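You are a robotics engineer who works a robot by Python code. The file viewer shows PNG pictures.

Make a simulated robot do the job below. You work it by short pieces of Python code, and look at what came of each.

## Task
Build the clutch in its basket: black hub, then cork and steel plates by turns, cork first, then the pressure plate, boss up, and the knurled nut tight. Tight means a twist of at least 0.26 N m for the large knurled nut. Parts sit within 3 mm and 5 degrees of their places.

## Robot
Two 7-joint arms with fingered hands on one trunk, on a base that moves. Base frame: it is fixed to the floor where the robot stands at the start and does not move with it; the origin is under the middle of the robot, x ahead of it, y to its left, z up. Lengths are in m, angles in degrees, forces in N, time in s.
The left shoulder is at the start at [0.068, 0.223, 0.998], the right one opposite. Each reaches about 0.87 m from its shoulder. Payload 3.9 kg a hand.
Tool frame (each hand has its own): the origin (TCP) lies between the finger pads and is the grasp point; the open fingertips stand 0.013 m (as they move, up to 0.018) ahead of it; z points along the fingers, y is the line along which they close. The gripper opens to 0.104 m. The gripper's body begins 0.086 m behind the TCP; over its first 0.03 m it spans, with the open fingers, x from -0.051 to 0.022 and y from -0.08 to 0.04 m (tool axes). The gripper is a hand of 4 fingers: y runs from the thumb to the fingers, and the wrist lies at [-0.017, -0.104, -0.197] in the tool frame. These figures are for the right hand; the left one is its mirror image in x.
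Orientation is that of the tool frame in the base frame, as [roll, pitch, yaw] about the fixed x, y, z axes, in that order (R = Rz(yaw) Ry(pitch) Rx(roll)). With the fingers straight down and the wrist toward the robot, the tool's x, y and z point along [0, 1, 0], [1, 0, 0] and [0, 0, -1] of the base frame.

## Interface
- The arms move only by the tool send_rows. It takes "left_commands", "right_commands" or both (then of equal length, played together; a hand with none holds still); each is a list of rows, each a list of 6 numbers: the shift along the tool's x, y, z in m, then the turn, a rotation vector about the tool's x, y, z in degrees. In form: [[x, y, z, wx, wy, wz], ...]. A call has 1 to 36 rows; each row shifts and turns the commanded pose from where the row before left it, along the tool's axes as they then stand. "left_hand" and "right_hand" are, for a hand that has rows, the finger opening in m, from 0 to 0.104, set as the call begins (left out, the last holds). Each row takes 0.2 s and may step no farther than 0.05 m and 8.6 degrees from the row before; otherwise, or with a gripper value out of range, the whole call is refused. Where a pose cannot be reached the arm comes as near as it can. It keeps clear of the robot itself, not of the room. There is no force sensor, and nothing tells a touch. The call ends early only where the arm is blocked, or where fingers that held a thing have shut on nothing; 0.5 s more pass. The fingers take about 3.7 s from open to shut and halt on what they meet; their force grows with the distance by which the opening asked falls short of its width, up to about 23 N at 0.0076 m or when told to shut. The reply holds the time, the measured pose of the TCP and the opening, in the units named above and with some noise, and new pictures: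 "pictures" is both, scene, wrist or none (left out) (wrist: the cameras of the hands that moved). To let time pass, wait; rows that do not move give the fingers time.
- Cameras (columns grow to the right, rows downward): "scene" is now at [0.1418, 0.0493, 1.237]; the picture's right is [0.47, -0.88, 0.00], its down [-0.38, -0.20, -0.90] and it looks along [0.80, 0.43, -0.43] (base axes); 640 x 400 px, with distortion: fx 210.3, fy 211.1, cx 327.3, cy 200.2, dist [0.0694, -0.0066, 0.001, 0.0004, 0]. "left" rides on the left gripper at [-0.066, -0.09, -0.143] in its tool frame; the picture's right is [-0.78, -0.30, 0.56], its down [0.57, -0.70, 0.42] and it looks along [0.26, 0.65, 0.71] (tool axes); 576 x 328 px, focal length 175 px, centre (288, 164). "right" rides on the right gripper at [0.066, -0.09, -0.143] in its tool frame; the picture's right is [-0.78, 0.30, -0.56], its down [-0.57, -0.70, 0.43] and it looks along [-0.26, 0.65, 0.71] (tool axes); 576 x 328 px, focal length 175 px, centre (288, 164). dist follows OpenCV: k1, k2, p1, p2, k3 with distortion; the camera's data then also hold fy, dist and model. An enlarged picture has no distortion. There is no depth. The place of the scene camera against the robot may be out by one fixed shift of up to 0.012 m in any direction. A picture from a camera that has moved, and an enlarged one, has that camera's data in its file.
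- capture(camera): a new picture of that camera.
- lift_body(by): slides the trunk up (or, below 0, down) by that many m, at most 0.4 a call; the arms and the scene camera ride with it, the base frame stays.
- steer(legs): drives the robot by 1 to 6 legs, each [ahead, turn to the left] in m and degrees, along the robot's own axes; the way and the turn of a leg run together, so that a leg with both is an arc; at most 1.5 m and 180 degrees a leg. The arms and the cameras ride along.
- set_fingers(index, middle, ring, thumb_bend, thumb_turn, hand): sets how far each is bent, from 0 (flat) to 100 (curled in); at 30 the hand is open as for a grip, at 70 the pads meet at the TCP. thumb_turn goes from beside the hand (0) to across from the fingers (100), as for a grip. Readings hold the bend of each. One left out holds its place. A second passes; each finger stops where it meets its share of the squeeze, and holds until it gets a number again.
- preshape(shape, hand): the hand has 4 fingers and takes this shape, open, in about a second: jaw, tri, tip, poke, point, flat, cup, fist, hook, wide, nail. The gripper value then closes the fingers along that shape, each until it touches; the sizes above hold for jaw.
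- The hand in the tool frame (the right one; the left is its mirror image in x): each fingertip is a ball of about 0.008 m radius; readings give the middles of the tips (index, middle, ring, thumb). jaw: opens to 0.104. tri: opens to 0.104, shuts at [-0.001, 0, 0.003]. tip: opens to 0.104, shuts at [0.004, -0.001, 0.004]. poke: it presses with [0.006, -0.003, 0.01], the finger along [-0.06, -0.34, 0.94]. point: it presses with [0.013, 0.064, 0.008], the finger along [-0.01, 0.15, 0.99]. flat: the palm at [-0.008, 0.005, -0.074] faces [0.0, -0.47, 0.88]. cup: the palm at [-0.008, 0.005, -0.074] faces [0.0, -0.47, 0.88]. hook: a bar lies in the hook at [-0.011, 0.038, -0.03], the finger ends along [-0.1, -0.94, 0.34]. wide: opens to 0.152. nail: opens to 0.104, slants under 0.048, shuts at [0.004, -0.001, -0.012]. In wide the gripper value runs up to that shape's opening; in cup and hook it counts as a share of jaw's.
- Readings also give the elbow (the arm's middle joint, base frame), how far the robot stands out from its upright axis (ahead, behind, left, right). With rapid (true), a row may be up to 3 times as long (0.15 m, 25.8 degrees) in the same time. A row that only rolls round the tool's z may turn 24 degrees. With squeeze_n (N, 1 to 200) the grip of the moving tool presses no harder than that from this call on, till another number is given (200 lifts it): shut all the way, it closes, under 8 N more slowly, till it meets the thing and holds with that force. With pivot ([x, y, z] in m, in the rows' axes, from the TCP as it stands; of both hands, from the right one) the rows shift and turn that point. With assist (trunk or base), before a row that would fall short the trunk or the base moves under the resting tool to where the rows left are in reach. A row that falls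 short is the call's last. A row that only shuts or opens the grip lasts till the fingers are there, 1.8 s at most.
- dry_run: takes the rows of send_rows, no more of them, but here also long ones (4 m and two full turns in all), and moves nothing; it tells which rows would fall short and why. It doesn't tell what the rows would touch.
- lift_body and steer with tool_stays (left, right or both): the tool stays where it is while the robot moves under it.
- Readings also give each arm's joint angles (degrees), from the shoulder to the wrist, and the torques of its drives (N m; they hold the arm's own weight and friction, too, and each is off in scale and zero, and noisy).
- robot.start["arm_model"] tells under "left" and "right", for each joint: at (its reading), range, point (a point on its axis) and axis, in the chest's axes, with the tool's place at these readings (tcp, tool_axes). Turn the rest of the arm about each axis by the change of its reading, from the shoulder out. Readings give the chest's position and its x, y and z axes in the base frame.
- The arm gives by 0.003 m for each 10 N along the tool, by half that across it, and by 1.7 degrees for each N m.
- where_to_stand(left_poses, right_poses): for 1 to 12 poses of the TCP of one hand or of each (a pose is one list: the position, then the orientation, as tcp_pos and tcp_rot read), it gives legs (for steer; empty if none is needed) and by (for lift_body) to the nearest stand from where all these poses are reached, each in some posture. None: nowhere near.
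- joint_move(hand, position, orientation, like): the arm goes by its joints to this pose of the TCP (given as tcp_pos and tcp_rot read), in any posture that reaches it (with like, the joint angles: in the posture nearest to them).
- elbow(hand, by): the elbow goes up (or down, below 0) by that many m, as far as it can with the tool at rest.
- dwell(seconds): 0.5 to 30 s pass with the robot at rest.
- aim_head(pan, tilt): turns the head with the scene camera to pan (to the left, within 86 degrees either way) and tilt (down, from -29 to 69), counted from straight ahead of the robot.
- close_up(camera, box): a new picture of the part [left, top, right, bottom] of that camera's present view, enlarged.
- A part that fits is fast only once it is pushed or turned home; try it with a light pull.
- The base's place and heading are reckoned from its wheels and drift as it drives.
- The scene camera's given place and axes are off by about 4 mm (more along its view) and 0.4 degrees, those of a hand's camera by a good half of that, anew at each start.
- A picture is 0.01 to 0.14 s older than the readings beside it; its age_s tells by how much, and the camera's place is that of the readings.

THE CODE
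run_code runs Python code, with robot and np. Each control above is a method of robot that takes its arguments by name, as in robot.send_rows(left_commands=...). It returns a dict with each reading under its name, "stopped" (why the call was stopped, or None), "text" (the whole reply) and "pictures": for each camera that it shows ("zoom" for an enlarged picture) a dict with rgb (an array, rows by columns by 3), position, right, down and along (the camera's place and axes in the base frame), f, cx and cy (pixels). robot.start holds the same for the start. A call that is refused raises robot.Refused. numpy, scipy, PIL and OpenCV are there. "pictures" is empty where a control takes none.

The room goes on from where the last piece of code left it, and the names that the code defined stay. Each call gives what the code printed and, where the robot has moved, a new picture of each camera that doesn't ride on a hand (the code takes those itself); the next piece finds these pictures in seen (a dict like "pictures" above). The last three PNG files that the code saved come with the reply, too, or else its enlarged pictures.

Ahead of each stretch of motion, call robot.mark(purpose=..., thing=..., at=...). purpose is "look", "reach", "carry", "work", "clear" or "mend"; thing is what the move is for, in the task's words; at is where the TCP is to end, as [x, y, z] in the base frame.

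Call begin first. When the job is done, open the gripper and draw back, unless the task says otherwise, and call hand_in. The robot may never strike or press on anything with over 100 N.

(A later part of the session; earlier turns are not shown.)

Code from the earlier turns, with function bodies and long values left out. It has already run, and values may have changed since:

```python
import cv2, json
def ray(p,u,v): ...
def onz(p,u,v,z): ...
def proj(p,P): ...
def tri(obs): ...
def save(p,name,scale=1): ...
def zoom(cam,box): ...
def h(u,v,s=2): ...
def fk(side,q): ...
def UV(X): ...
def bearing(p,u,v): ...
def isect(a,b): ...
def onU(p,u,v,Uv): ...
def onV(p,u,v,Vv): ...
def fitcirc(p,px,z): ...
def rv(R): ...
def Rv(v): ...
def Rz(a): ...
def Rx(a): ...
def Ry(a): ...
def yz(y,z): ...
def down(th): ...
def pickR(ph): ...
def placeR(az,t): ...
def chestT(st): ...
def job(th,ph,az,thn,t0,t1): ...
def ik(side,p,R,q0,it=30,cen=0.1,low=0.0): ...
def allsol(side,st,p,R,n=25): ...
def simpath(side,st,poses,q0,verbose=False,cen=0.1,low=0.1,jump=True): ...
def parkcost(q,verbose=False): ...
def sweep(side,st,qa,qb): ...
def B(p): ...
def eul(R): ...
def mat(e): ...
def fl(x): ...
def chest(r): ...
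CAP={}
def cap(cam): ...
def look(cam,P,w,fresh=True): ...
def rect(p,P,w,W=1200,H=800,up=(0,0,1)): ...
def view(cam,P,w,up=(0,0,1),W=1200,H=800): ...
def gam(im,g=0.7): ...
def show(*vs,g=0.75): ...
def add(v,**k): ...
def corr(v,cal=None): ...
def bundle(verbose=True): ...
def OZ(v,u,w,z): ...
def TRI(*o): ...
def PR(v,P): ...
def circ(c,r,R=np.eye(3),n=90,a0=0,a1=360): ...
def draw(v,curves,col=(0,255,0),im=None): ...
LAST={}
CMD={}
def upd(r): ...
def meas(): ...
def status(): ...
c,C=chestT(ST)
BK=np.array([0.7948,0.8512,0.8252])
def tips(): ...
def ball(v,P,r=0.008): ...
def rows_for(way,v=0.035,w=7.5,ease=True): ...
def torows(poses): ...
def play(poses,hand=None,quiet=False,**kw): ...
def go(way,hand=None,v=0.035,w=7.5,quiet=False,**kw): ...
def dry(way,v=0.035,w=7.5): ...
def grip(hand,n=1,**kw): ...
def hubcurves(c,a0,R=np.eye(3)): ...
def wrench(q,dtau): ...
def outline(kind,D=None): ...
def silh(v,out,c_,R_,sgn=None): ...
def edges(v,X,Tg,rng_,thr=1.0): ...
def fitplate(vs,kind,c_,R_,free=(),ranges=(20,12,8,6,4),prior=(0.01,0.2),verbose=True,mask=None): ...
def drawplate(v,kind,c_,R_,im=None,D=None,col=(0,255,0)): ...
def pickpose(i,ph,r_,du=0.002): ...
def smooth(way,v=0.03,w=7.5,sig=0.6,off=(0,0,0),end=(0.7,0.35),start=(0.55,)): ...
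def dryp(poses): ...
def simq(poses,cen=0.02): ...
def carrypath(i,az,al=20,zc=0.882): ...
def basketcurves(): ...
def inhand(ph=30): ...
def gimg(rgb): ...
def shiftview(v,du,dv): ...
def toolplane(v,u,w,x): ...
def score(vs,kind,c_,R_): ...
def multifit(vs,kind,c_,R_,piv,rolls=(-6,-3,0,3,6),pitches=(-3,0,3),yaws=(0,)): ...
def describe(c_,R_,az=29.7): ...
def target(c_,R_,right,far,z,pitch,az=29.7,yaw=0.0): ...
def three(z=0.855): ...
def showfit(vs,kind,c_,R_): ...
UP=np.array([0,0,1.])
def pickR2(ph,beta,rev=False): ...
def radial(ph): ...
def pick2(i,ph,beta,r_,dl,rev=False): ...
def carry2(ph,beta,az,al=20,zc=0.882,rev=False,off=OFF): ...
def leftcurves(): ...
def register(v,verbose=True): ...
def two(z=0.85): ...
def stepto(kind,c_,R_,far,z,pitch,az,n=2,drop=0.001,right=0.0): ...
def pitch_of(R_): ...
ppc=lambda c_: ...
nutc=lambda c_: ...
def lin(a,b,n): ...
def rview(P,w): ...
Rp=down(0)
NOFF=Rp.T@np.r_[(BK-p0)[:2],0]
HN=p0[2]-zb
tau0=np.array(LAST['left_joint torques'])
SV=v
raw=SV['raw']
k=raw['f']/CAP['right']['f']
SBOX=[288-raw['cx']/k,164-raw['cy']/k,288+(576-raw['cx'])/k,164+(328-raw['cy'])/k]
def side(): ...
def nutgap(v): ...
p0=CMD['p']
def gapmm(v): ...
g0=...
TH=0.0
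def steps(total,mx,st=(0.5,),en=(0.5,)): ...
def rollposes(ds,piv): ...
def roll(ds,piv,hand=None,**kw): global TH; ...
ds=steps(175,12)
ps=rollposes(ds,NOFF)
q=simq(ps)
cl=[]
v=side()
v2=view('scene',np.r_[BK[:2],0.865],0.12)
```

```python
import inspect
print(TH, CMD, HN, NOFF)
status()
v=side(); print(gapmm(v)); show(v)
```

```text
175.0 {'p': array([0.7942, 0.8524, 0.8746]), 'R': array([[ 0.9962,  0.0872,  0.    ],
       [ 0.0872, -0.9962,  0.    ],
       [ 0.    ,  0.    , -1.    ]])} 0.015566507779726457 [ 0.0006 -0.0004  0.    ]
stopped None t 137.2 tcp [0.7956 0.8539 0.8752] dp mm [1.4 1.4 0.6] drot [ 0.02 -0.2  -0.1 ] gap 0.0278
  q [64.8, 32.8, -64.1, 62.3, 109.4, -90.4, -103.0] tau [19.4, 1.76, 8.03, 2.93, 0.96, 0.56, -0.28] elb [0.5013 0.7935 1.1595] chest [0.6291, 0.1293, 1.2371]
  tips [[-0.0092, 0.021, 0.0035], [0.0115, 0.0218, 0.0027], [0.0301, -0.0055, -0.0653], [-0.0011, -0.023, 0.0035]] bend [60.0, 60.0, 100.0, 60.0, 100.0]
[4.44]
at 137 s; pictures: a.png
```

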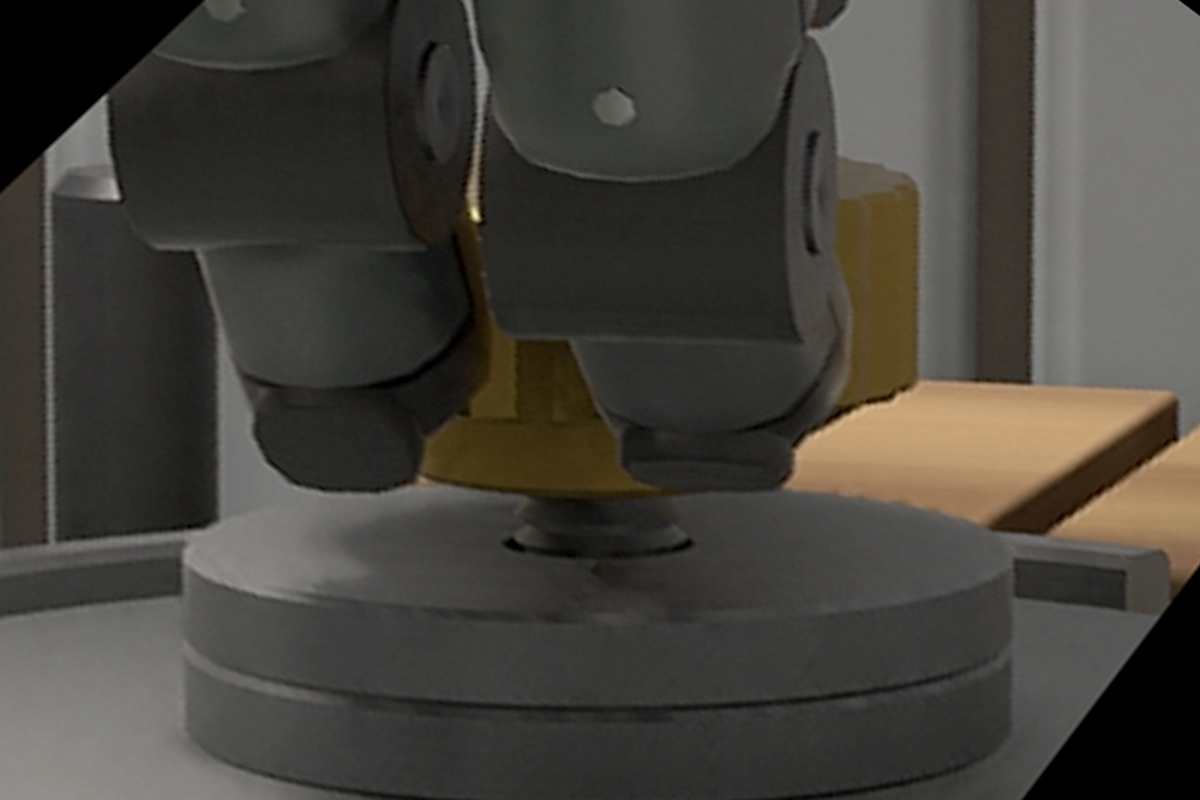

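```python
def back(to,dz=0.0,opening=0.043):
    global TH
    grip(opening,quiet=True)
    tot=to-TH
    ds=list(steps(tot+7,23,st=(0.5,),en=(0.75,)))+[-7.0]
    ps=rollposes(ds,NOFF)
    rows=[[0,0,0,0,0,float(d)] for d in ds]; rows[-1][2]=float(dz)
    upd(robot.send_rows(left_commands=rows,pivot=fl(NOFF)))
    CMD.update(p=ps[-1][0]-np.array([0,0,dz]),R=ps[-1][1]);TH+=sum(ds)
    if LAST['stopped']: print(LAST['text']);status();raise RuntimeError('stopped')
robot.mark(purpose='work',thing='knurled nut',at=fl(B(CMD['p'])))
back(-15,0.0)
status()
v1=side(); print('gap',gapmm(v1))
grip(0.0,squeeze_n=12)
v2=side(); print('gap',gapmm(v2)); show(v1,v2)
```

```text
stopped None t 141.3 tcp [0.7953 0.852  0.8746] dp mm [-0.  -1.4  0. ] drot [ 0.07  0.12 -0.1 ] gap 0.0429
  q [38.0, 24.5, -57.0, 95.2, 9.7, -106.8, 107.2] tau [14.52, 1.09, 6.19, 4.63, -1.52, -0.14, -0.09] elb [0.4582 0.728  1.0374] chest [0.6286, 0.1285, 1.2382]
  tips [[-0.0092, 0.0286, 0.0043], [0.0114, 0.0288, 0.0045], [0.0302, -0.0078, -0.0535], [0.0005, -0.0305, 0.0032]] bend [54.0, 54.0, 95.0, 53.0, 100.0]
gap [4.85 4.73]
stopped None t 142.8 tcp [0.7958 0.8516 0.8743] dp mm [ 0.4 -1.8 -0.3] drot [ 0.14  0.24 -0.1 ] gap 0.03
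  q [38.0, 24.6, -57.1, 95.1, 9.7, -106.6, 107.0] tau [14.21, 1.03, 6.36, 5.65, -1.42, -0.07, -0.03] elb [0.4582 0.728  1.0374] chest [0.6287, 0.1287, 1.2382]
  tips [[-0.0088, 0.0223, 0.004], [0.0112, 0.0231, 0.004], [0.0298, -0.0077, -0.0591], [0.0017, -0.0218, 0.0018]] bend [58.0, 59.0, 99.0, 59.0, 100.0]
gap [4.91 4.49]
at 143 s; pictures: scene, a.png, b.png
```

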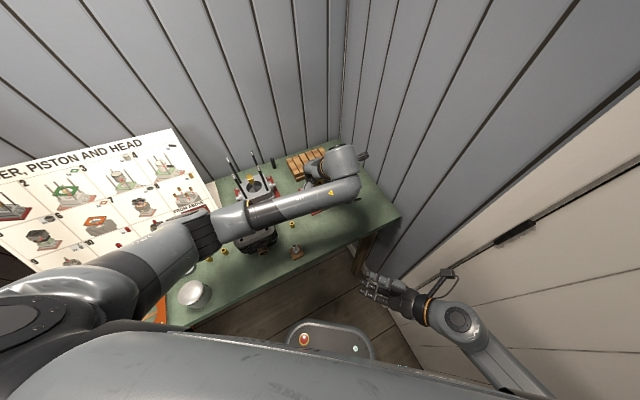

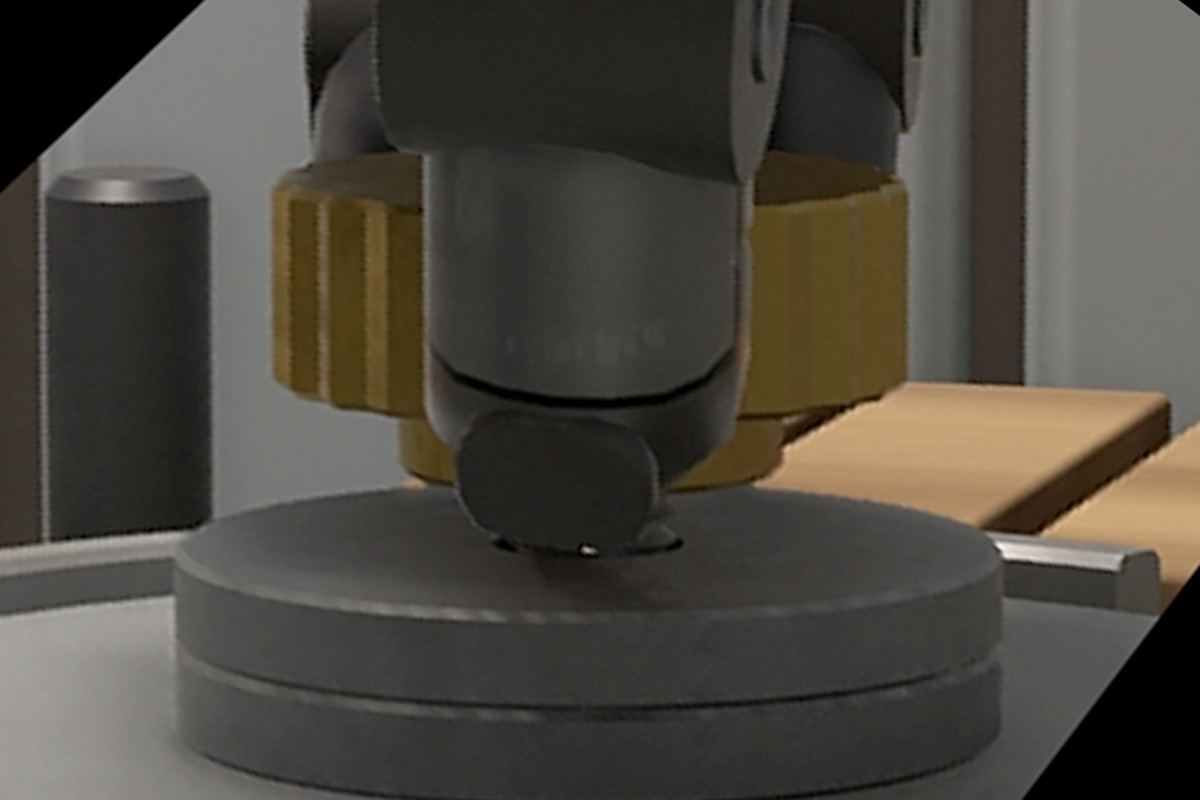

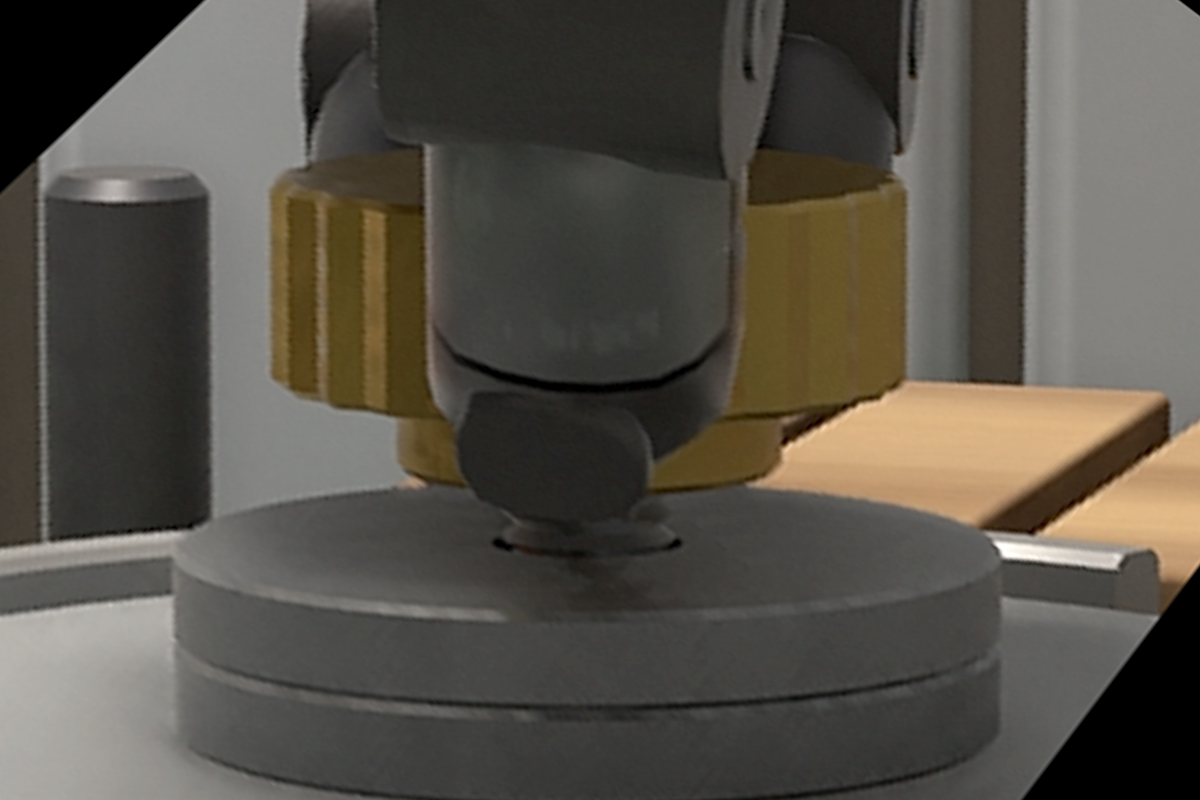

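```python
roll(steps(195,15),NOFF); status()
v1=side(); print('gap',gapmm(v1))
show(v2,v1)
```

```text
stopped None t 146.0 tcp [0.7947 0.8545 0.8743] dp mm [ 0.5  2.  -0.3] drot [-0.1 -0.5  0.3] gap 0.0279
  q [65.9, 30.9, -64.8, 59.5, 109.1, -93.0, -107.5] tau [20.32, 2.09, 8.45, 3.39, 1.13, 0.24, -0.11] elb [0.5124 0.792  1.1602] chest [0.6298, 0.1295, 1.2363]
  tips [[-0.009, 0.0223, 0.0036], [0.0109, 0.0205, 0.0047], [0.0299, -0.0043, -0.0641], [-0.0021, -0.0231, 0.0037]] bend [59.0, 60.0, 100.0, 60.0, 100.0]
gap [3.61]
at 146 s; pictures: scene, a.png, b.png
```

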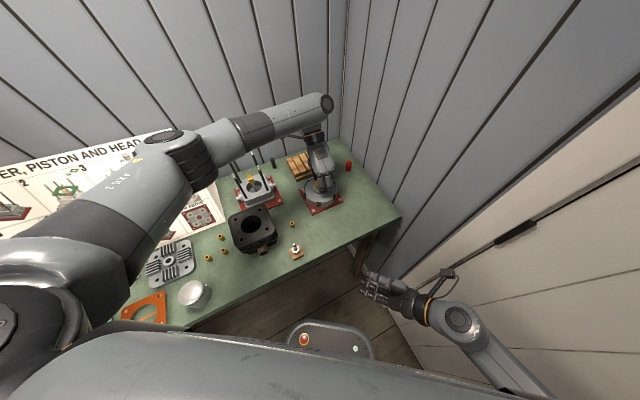

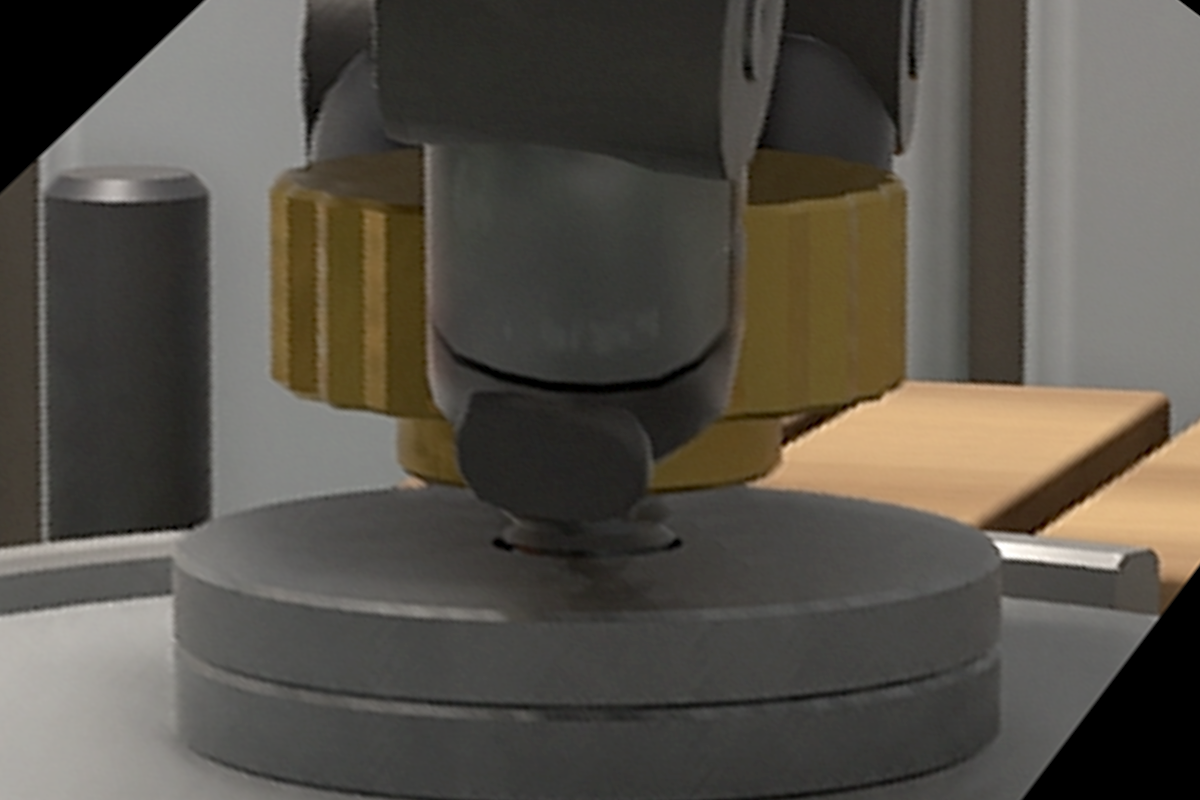

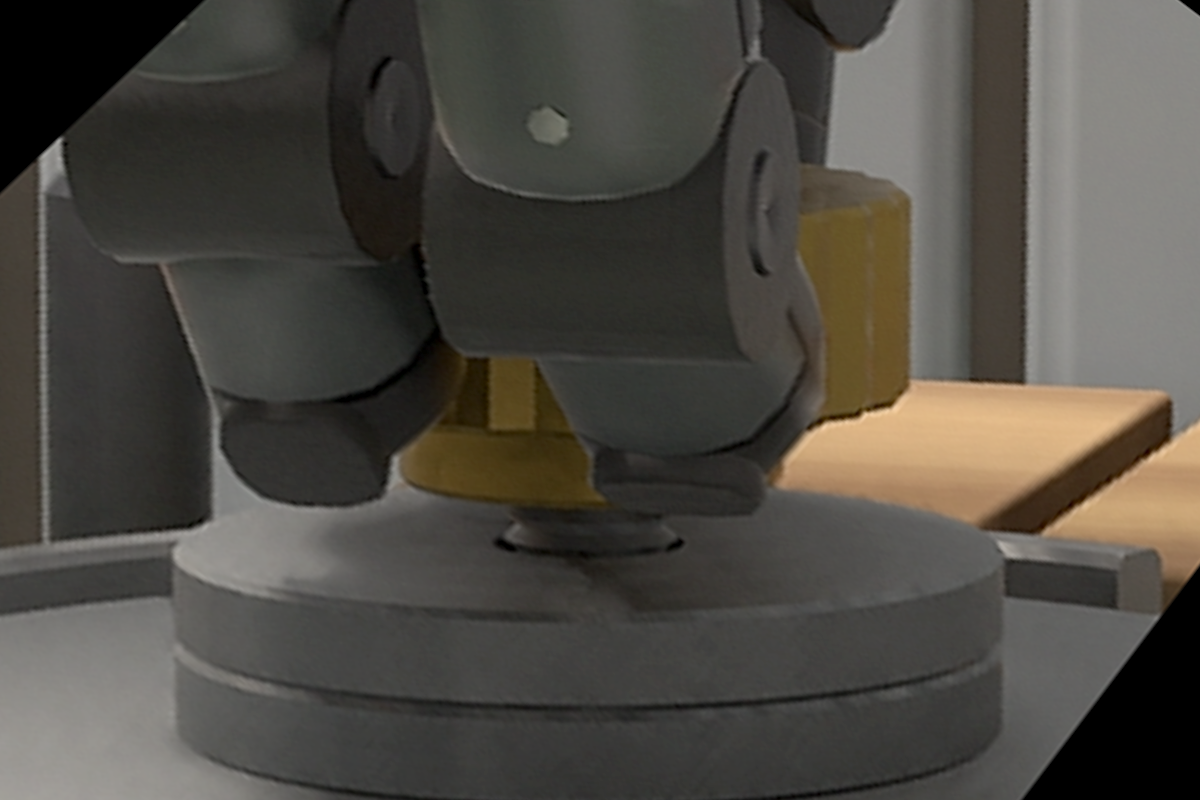

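```python
vs=[]
for k in range(3):
    robot.mark(purpose='work',thing='knurled nut',at=fl(B(CMD['p']-np.array([0,0,0.0007]))))
    back(-15,0.0007)
    grip(0.0,squeeze_n=12,quiet=True)
    va=side(); print('gap before',gapmm(va),'grip',LAST['left_finger_gap'],LAST['left_fingertips'])
    roll(steps(195,15),NOFF); status()
    vb=side(); g=gapmm(vb); print('gap after',g)
    vs=[va,vb]
    if len(g) and g.mean()<0.9: break
show(*vs)
```

```text
gap before [4.02 3.61] grip 0.0288 [[-0.0089, 0.0211, 0.0036], [0.0117, 0.0222, 0.0046], [0.0306, -0.006, -0.0598], [0.0001, -0.0226, 0.0034]]
stopped None t 155.4 tcp [0.7935 0.8535 0.8726] dp mm [-0.7  1.1 -1.3] drot [-0.  -0.3 -0. ] gap 0.027
  q [65.0, 30.4, -63.2, 59.5, 107.5, -93.9, -107.4] tau [21.29, 2.58, 8.5, 2.97, 0.62, 0.32, -0.17] elb [0.5095 0.7897 1.1562] chest [0.6297, 0.1306, 1.2373]
  tips [[-0.0089, 0.0211, 0.0036], [0.0112, 0.0213, 0.004], [0.0294, -0.0047, -0.0649], [-0.0012, -0.0239, 0.0034]] bend [60.0, 60.0, 100.0, 60.0, 100.0]
gap after [2.96]
gap before [3.32 3.08] grip 0.0282 [[-0.0093, 0.0224, 0.0044], [0.0111, 0.0219, 0.0039], [0.0304, -0.0072, -0.0582], [-0.0003, -0.0234, 0.0031]]
stopped None t 164.0 tcp [0.7937 0.8529 0.8713] dp mm [-0.4  0.4 -1.9] drot [-0.2 -0.4 -0.1] gap 0.0264
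  q [63.5, 29.8, -60.5, 59.5, 105.1, -95.0, -107.4] tau [20.91, 3.99, 8.22, 3.33, 0.43, 0.42, -0.19] elb [0.5133 0.7869 1.149 ] chest [0.6295, 0.1284, 1.237]
  tips [[-0.0094, 0.02, 0.0039], [0.0115, 0.0208, 0.0039], [0.0301, -0.0053, -0.0637], [-0.001, -0.0234, 0.0041]] bend [60.0, 60.0, 100.0, 60.0, 100.0]
gap after [2.32]
gap before [2.61 2.44] grip 0.028 [[-0.0088, 0.0224, 0.004], [0.011, 0.0225, 0.0043], [0.0295, -0.0065, -0.0625], [-0.0002, -0.0233, 0.0036]]
stopped None t 173.0 tcp [0.794  0.8532 0.8723] dp mm [-0.1  0.7 -0.2] drot [ 0.1 -0.6  0.1] gap 0.0277
  q [63.3, 29.6, -60.0, 59.5, 104.4, -95.0, -107.2] tau [21.18, 2.18, 8.56, 3.38, 0.76, 0.56, -0.22] elb [0.513  0.7851 1.1489] chest [0.6294, 0.1305, 1.2369]
  tips [[-0.0088, 0.0224, 0.004], [0.0115, 0.0213, 0.0033], [0.0291, -0.0051, -0.0625], [-0.0011, -0.024, 0.0034]] bend [59.0, 60.0, 100.0, 60.0, 100.0]
gap after [1.67]
at 173 s; pictures: scene, a.png, b.png
```

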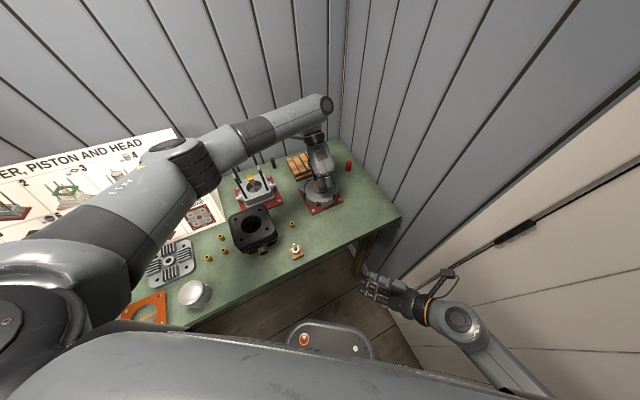

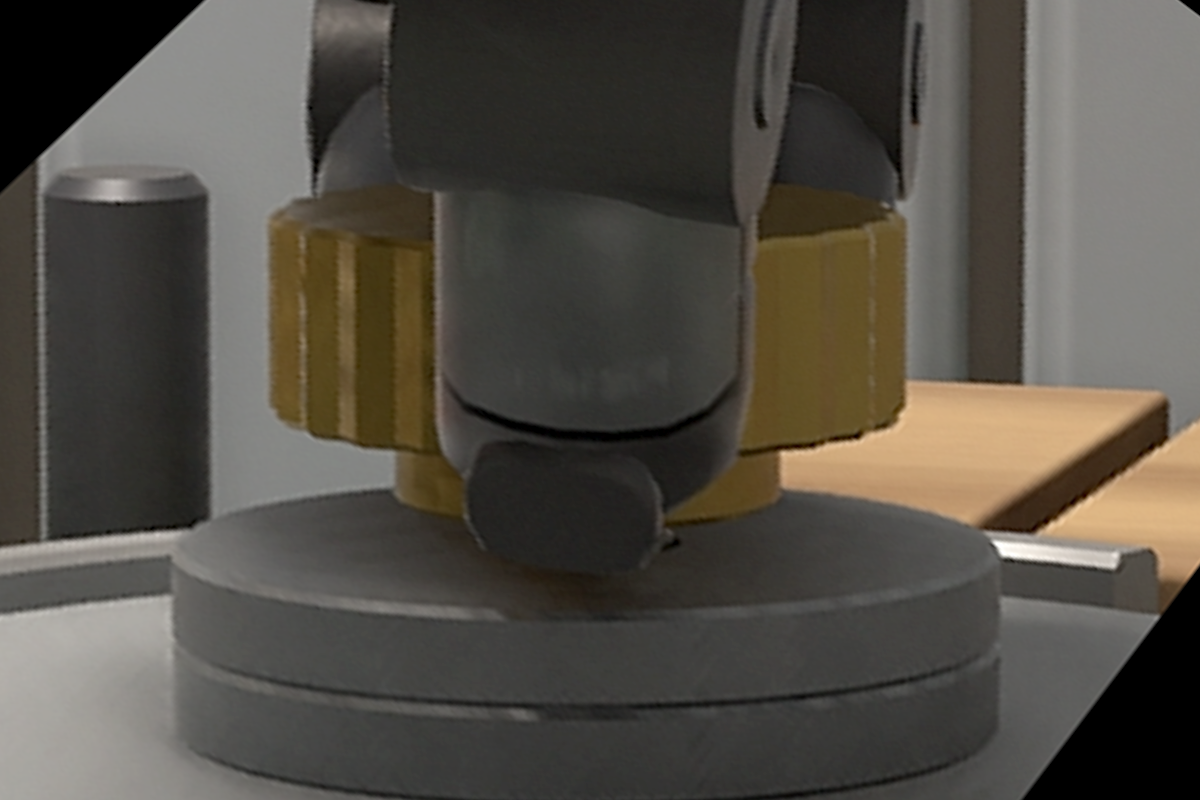

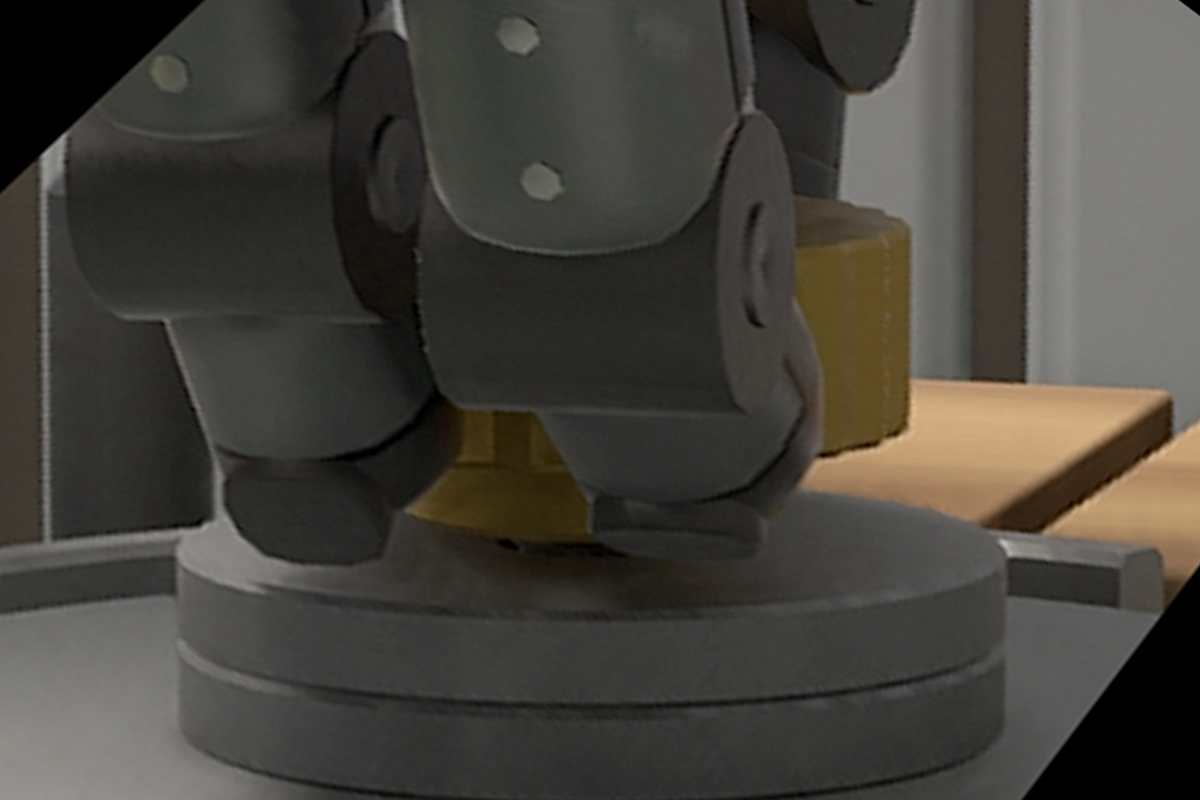

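```python
for k,dz in enumerate((0.0003,0.0003)):
    robot.mark(purpose='work',thing='knurled nut',at=fl(B(CMD['p']-np.array([0,0,dz]))))
    back(-15,dz)
    grip(0.0,squeeze_n=12,quiet=True)
    va=side(); print('gap before',gapmm(va),'grip',LAST['left_finger_gap'],LAST['left_fingertips'],LAST['left_joint torques'])
    roll(steps(195,15),NOFF); status()
    vb=side(); g=gapmm(vb); print('gap after',g)
    vs=[va,vb]
    if len(g) and g.mean()<0.6: break
show(*vs)
```

```text
gap before [1.96 1.91] grip 0.0283 [[-0.0088, 0.0209, 0.0042], [0.0109, 0.0213, 0.0042], [0.0294, -0.0071, -0.0593], [0.0003, -0.0222, 0.0031]] [13.27, -0.32, 4.94, 5.99, -1.29, -0.18, -0.12]
stopped None t 182.2 tcp [0.7939 0.8525 0.8706] dp mm [-0.3  0.  -1.6] drot [ 0.  -0.7  0.2] gap 0.0277
  q [62.0, 29.4, -58.1, 60.1, 102.8, -95.7, -106.9] tau [21.84, 3.56, 8.48, 3.2, 0.3, 0.29, -0.18] elb [0.5101 0.7845 1.1425] chest [0.6293, 0.129, 1.2374]
  tips [[-0.0092, 0.0199, 0.0041], [0.0104, 0.021, 0.0032], [0.0302, -0.0047, -0.0637], [-0.0011, -0.0235, 0.0034]] bend [60.0, 60.0, 100.0, 59.0, 100.0]
gap after [1.08]
gap before [1.49 1.14] grip 0.0289 [[-0.009, 0.0212, 0.0034], [0.0113, 0.0227, 0.0031], [0.0301, -0.0072, -0.0579], [-0.0003, -0.0226, 0.0031]] [13.36, -0.62, 4.59, 6.32, -1.35, -0.08, -0.1]
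stopped None t 190.5 tcp [0.7934 0.8536 0.8695] dp mm [-0.8  1.1 -2.4] drot [-0.1 -0.6  0.4] gap 0.0295
  q [61.2, 28.6, -56.2, 59.7, 101.1, -96.7, -106.6] tau [20.43, 1.77, 7.53, 4.02, 0.88, 0.16, -0.14] elb [0.5099 0.7857 1.1392] chest [0.6297, 0.1297, 1.239]
  tips [[-0.0095, 0.021, 0.0041], [0.0107, 0.0199, 0.0034], [0.0303, -0.0042, -0.0645], [-0.0006, -0.0244, 0.0031]] bend [60.0, 61.0, 100.0, 59.0, 100.0]
gap after [0.32]
at 190 s; pictures: scene, a.png, b.png
```

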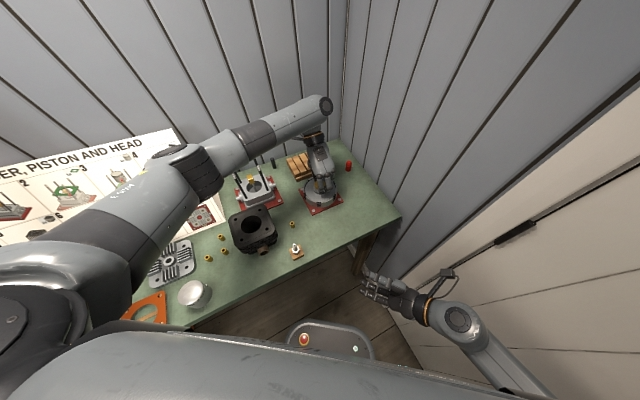

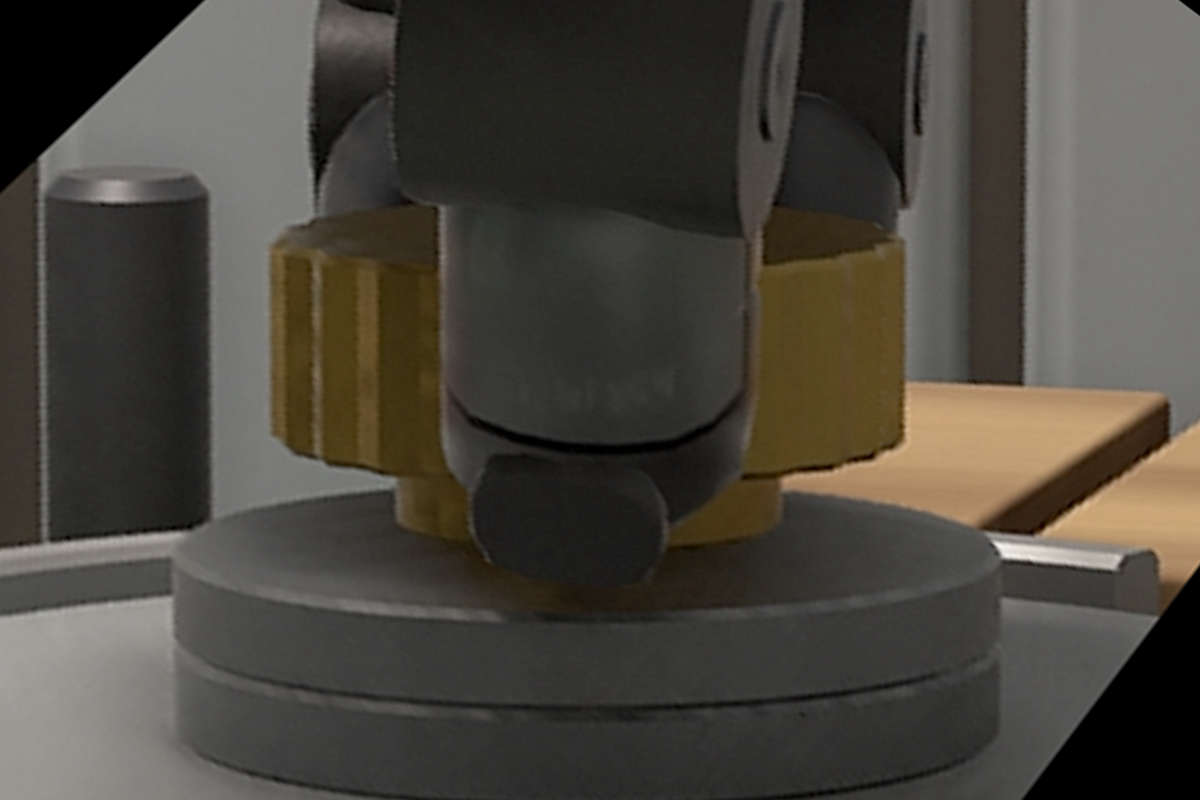

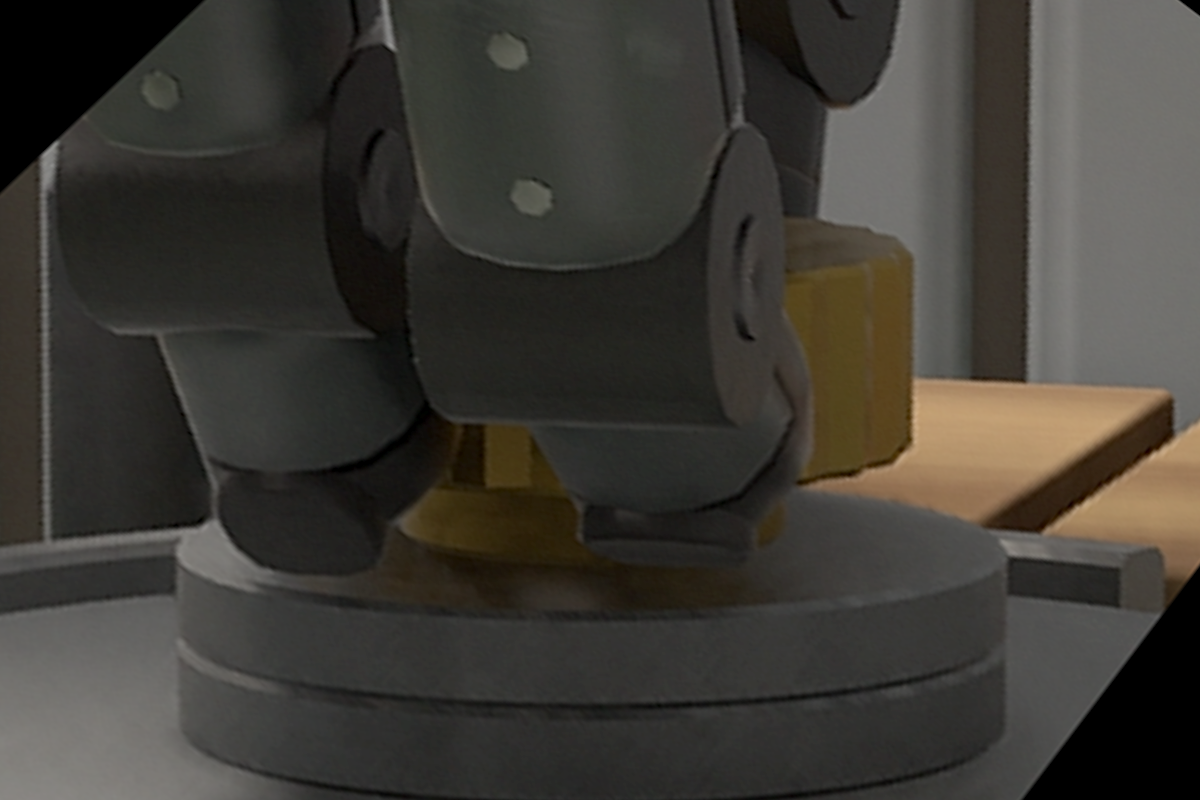

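```python
r=robot.capture(camera='left'); print([k for k in r.keys()]); print(r['text'][:1500])
print(robot.start['arm_model']['left'])
```

```text
['stopped', 'text', 'taken', 'pictures']
taken
{'at': [-4.88, 79.72, 57.72, 119.33, 91.75, -106.98, 20.67], 'range': [[-66.0, 170.0], [-23.0, 147.0], [-147.0, 147.0], [2.0, 144.0], [-164.0, 164.0], [-115.0, 115.0], [-172.0, 172.0]], 'point': [[0.0699, 0.1534, 0.0001], [0.0681, 0.2229, 0.0002], [0.0647, 0.3082, -0.0151], [0.0745, 0.5122, -0.0275], [0.1409, 0.5033, 0.0635], [0.2832, 0.4826, 0.2555], [0.3163, 0.4826, 0.2116]], 'axis': [[0.0, -0.9553, -0.2957], [0.9964, 0.0252, -0.0812], [0.0392, -0.9835, 0.1768], [0.8021, -0.0745, -0.5925], [-0.5387, 0.3378, -0.7718], [-0.282, -0.9355, -0.2127], [-0.6019, -0.0001, 0.7985]], 'slides': [False, False, False, False, False, False, False], 'tcp': [0.3876, 0.4658, 0.059], 'tool_axes': [[0.0001, 1.0, 0.0002], [1.0, -0.0001, 0.0001], [0.0001, 0.0002, -1.0]]}
at 190 s; pictures: none, as the robot has not moved
```

```python
robot.mark(purpose='work',thing='knurled nut',at=fl(B(CMD['p'])))
back(-15,0.0)
grip(0.0,squeeze_n=200)
NP=np.r_[BK[:2],0.868]
LOG=[]
def rec():
    p,R=meas();s=side();w=view('left',NP,0.08)
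    LOG.append(dict(th=TH,last={k:v for k,v in LAST.items() if k!='pictures'},s=s,w=w,p=p,R=R,cp=CMD['p'].copy(),cR=CMD['R'].copy()))
    print('TH',round(TH),'gap',gapmm(s))
rec()
roll(steps(80,13),NOFF); status(); rec()
show(LOG[0]['w'],LOG[1]['w'],LOG[1]['s'])
```

```text
stopped None t 195.8 tcp [0.7949 0.8519 0.8715] dp mm [-0.4 -1.4 -0.4] drot [0.17 0.15 0.1 ] gap 0.0277
  q [30.6, 15.8, -47.5, 91.6, -3.9, -106.2, 97.1] tau [13.5, -1.08, 4.75, 6.56, -1.36, 0.02, -0.09] elb [0.4701 0.6829 1.0024] chest [0.6285, 0.1297, 1.2374]
  tips [[-0.009, 0.0214, 0.0036], [0.0108, 0.0216, 0.0036], [0.0298, -0.0069, -0.0604], [0.0004, -0.0214, 0.0022]] bend [59.0, 59.0, 99.0, 60.0, 100.0]
TH -15 gap [0.73 0.44]
stopped None t 197.9 tcp [0.7948 0.8524 0.8711] dp mm [-0.6 -0.  -0.8] drot [ 0.  -0.  -0.1] gap 0.0269
  q [30.1, 45.8, -50.2, 109.2, 33.7, -57.5, 31.2] tau [13.91, 2.31, 8.17, 6.36, -0.86, 1.72, 0.13] elb [0.3522 0.7446 1.0648] chest [0.6291, 0.1275, 1.2374]
  tips [[-0.0094, 0.0209, 0.0045], [0.0114, 0.0212, 0.0037], [0.0305, -0.0048, -0.065], [0.0004, -0.0232, 0.0028]] bend [60.0, 60.0, 100.0, 60.0, 100.0]
TH 65 gap []
at 198 s; pictures: scene, a.png, b.png, c.png
```

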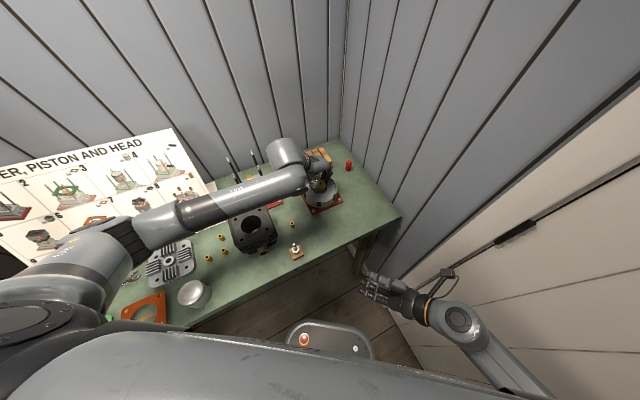

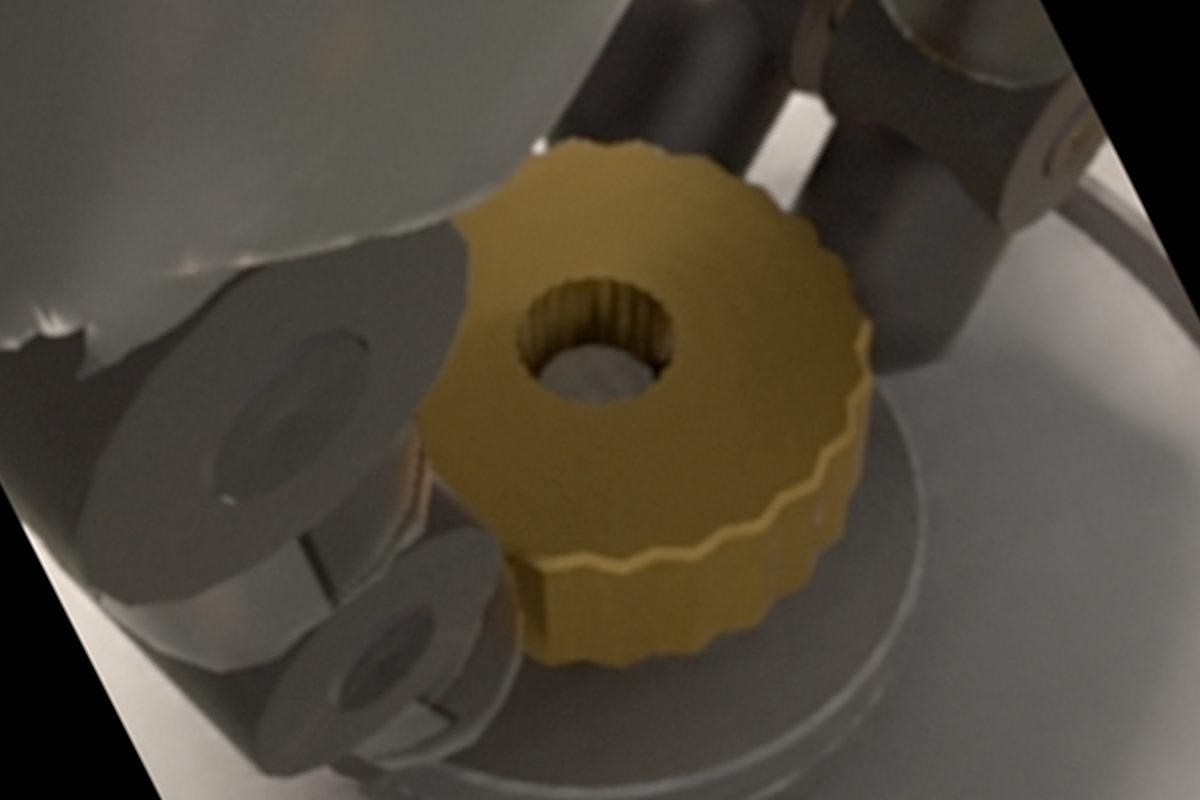

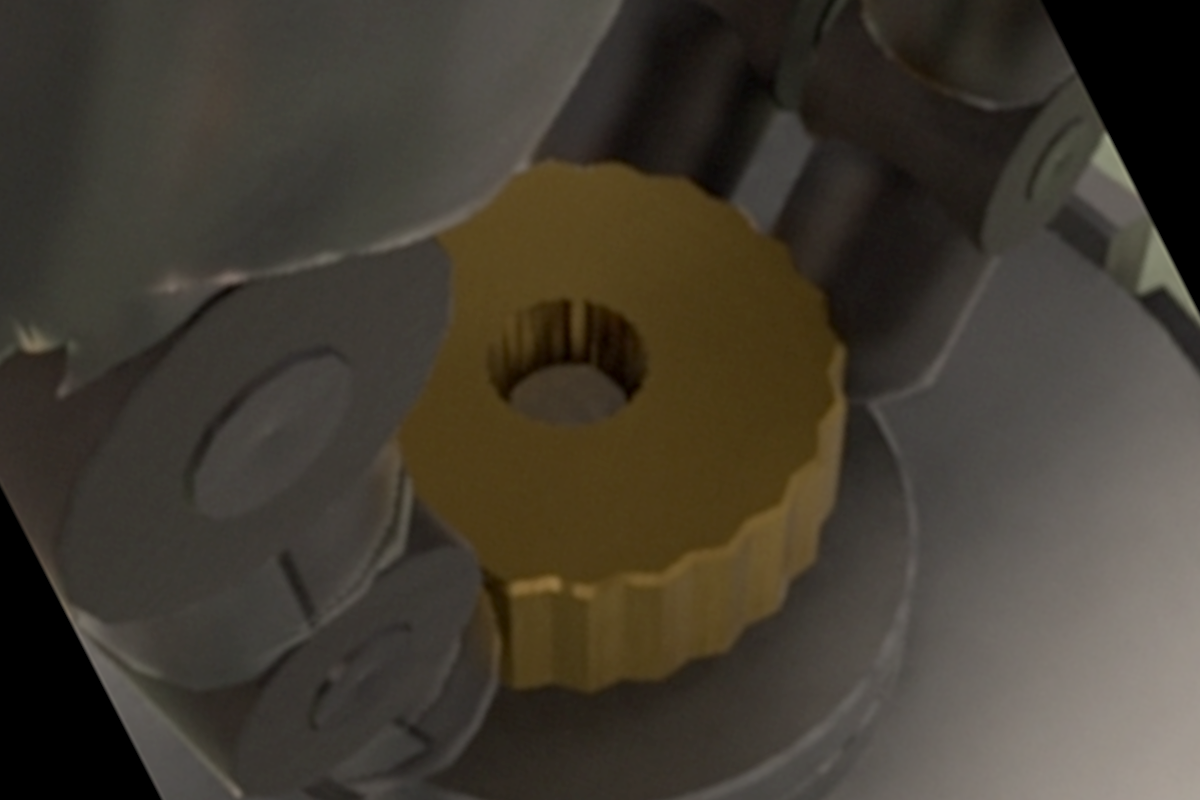

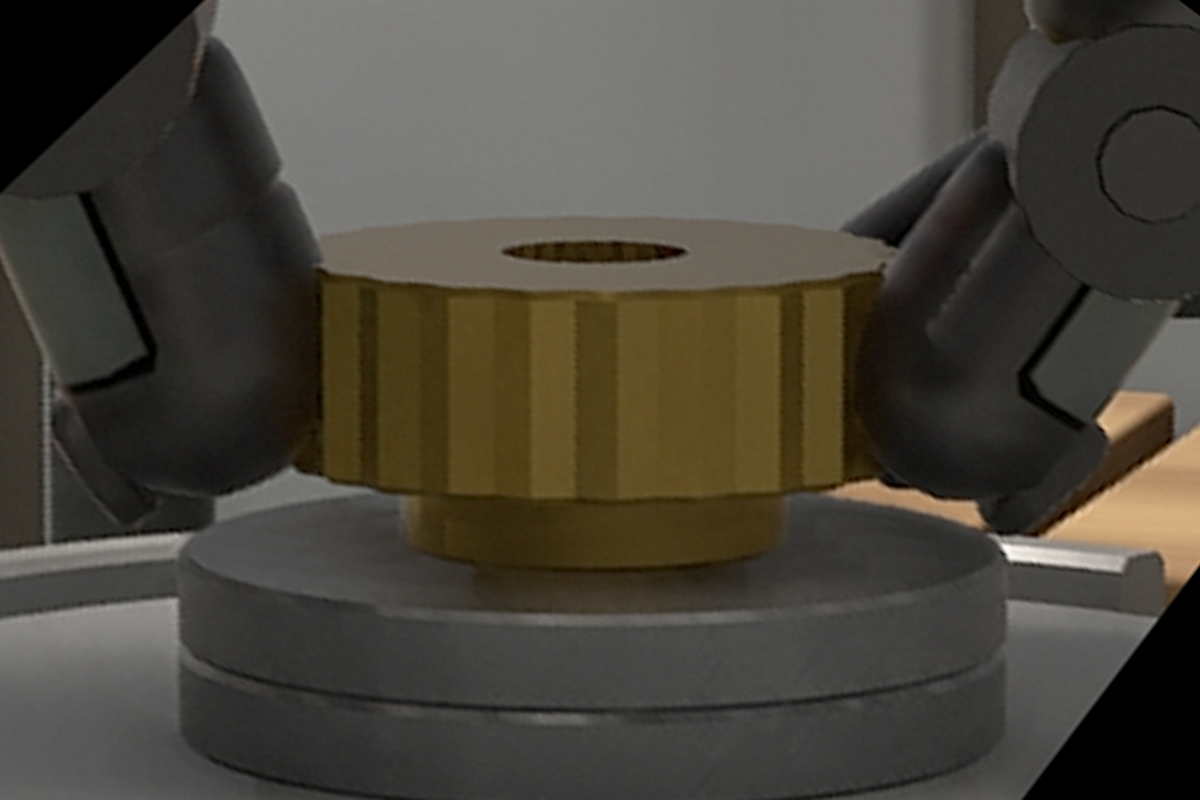

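```python
roll(steps(52,11),NOFF); status(); rec()
show(LOG[-2]['w'],LOG[-1]['w'],LOG[-1]['s'])
```

```text
stopped None t 199.5 tcp [0.7935 0.852  0.8701] dp mm [-1.3 -0.2 -1.8] drot [ 0.13 -0.4  -0.  ] gap 0.0254
  q [44.4, 48.4, -52.1, 94.7, 87.8, -58.2, -42.0] tau [17.18, 1.93, 9.48, 5.4, 0.59, 1.22, 0.01] elb [0.3824 0.786  1.118 ] chest [0.6292, 0.1278, 1.2374]
  tips [[-0.009, 0.0195, 0.0041], [0.0114, 0.0212, 0.0037], [0.0305, -0.0048, -0.065], [0.0004, -0.0232, 0.0028]] bend [61.0, 60.0, 100.0, 60.0, 100.0]
TH 117 gap [0.44]
at 199 s; pictures: scene, a.png, b.png, c.png
```

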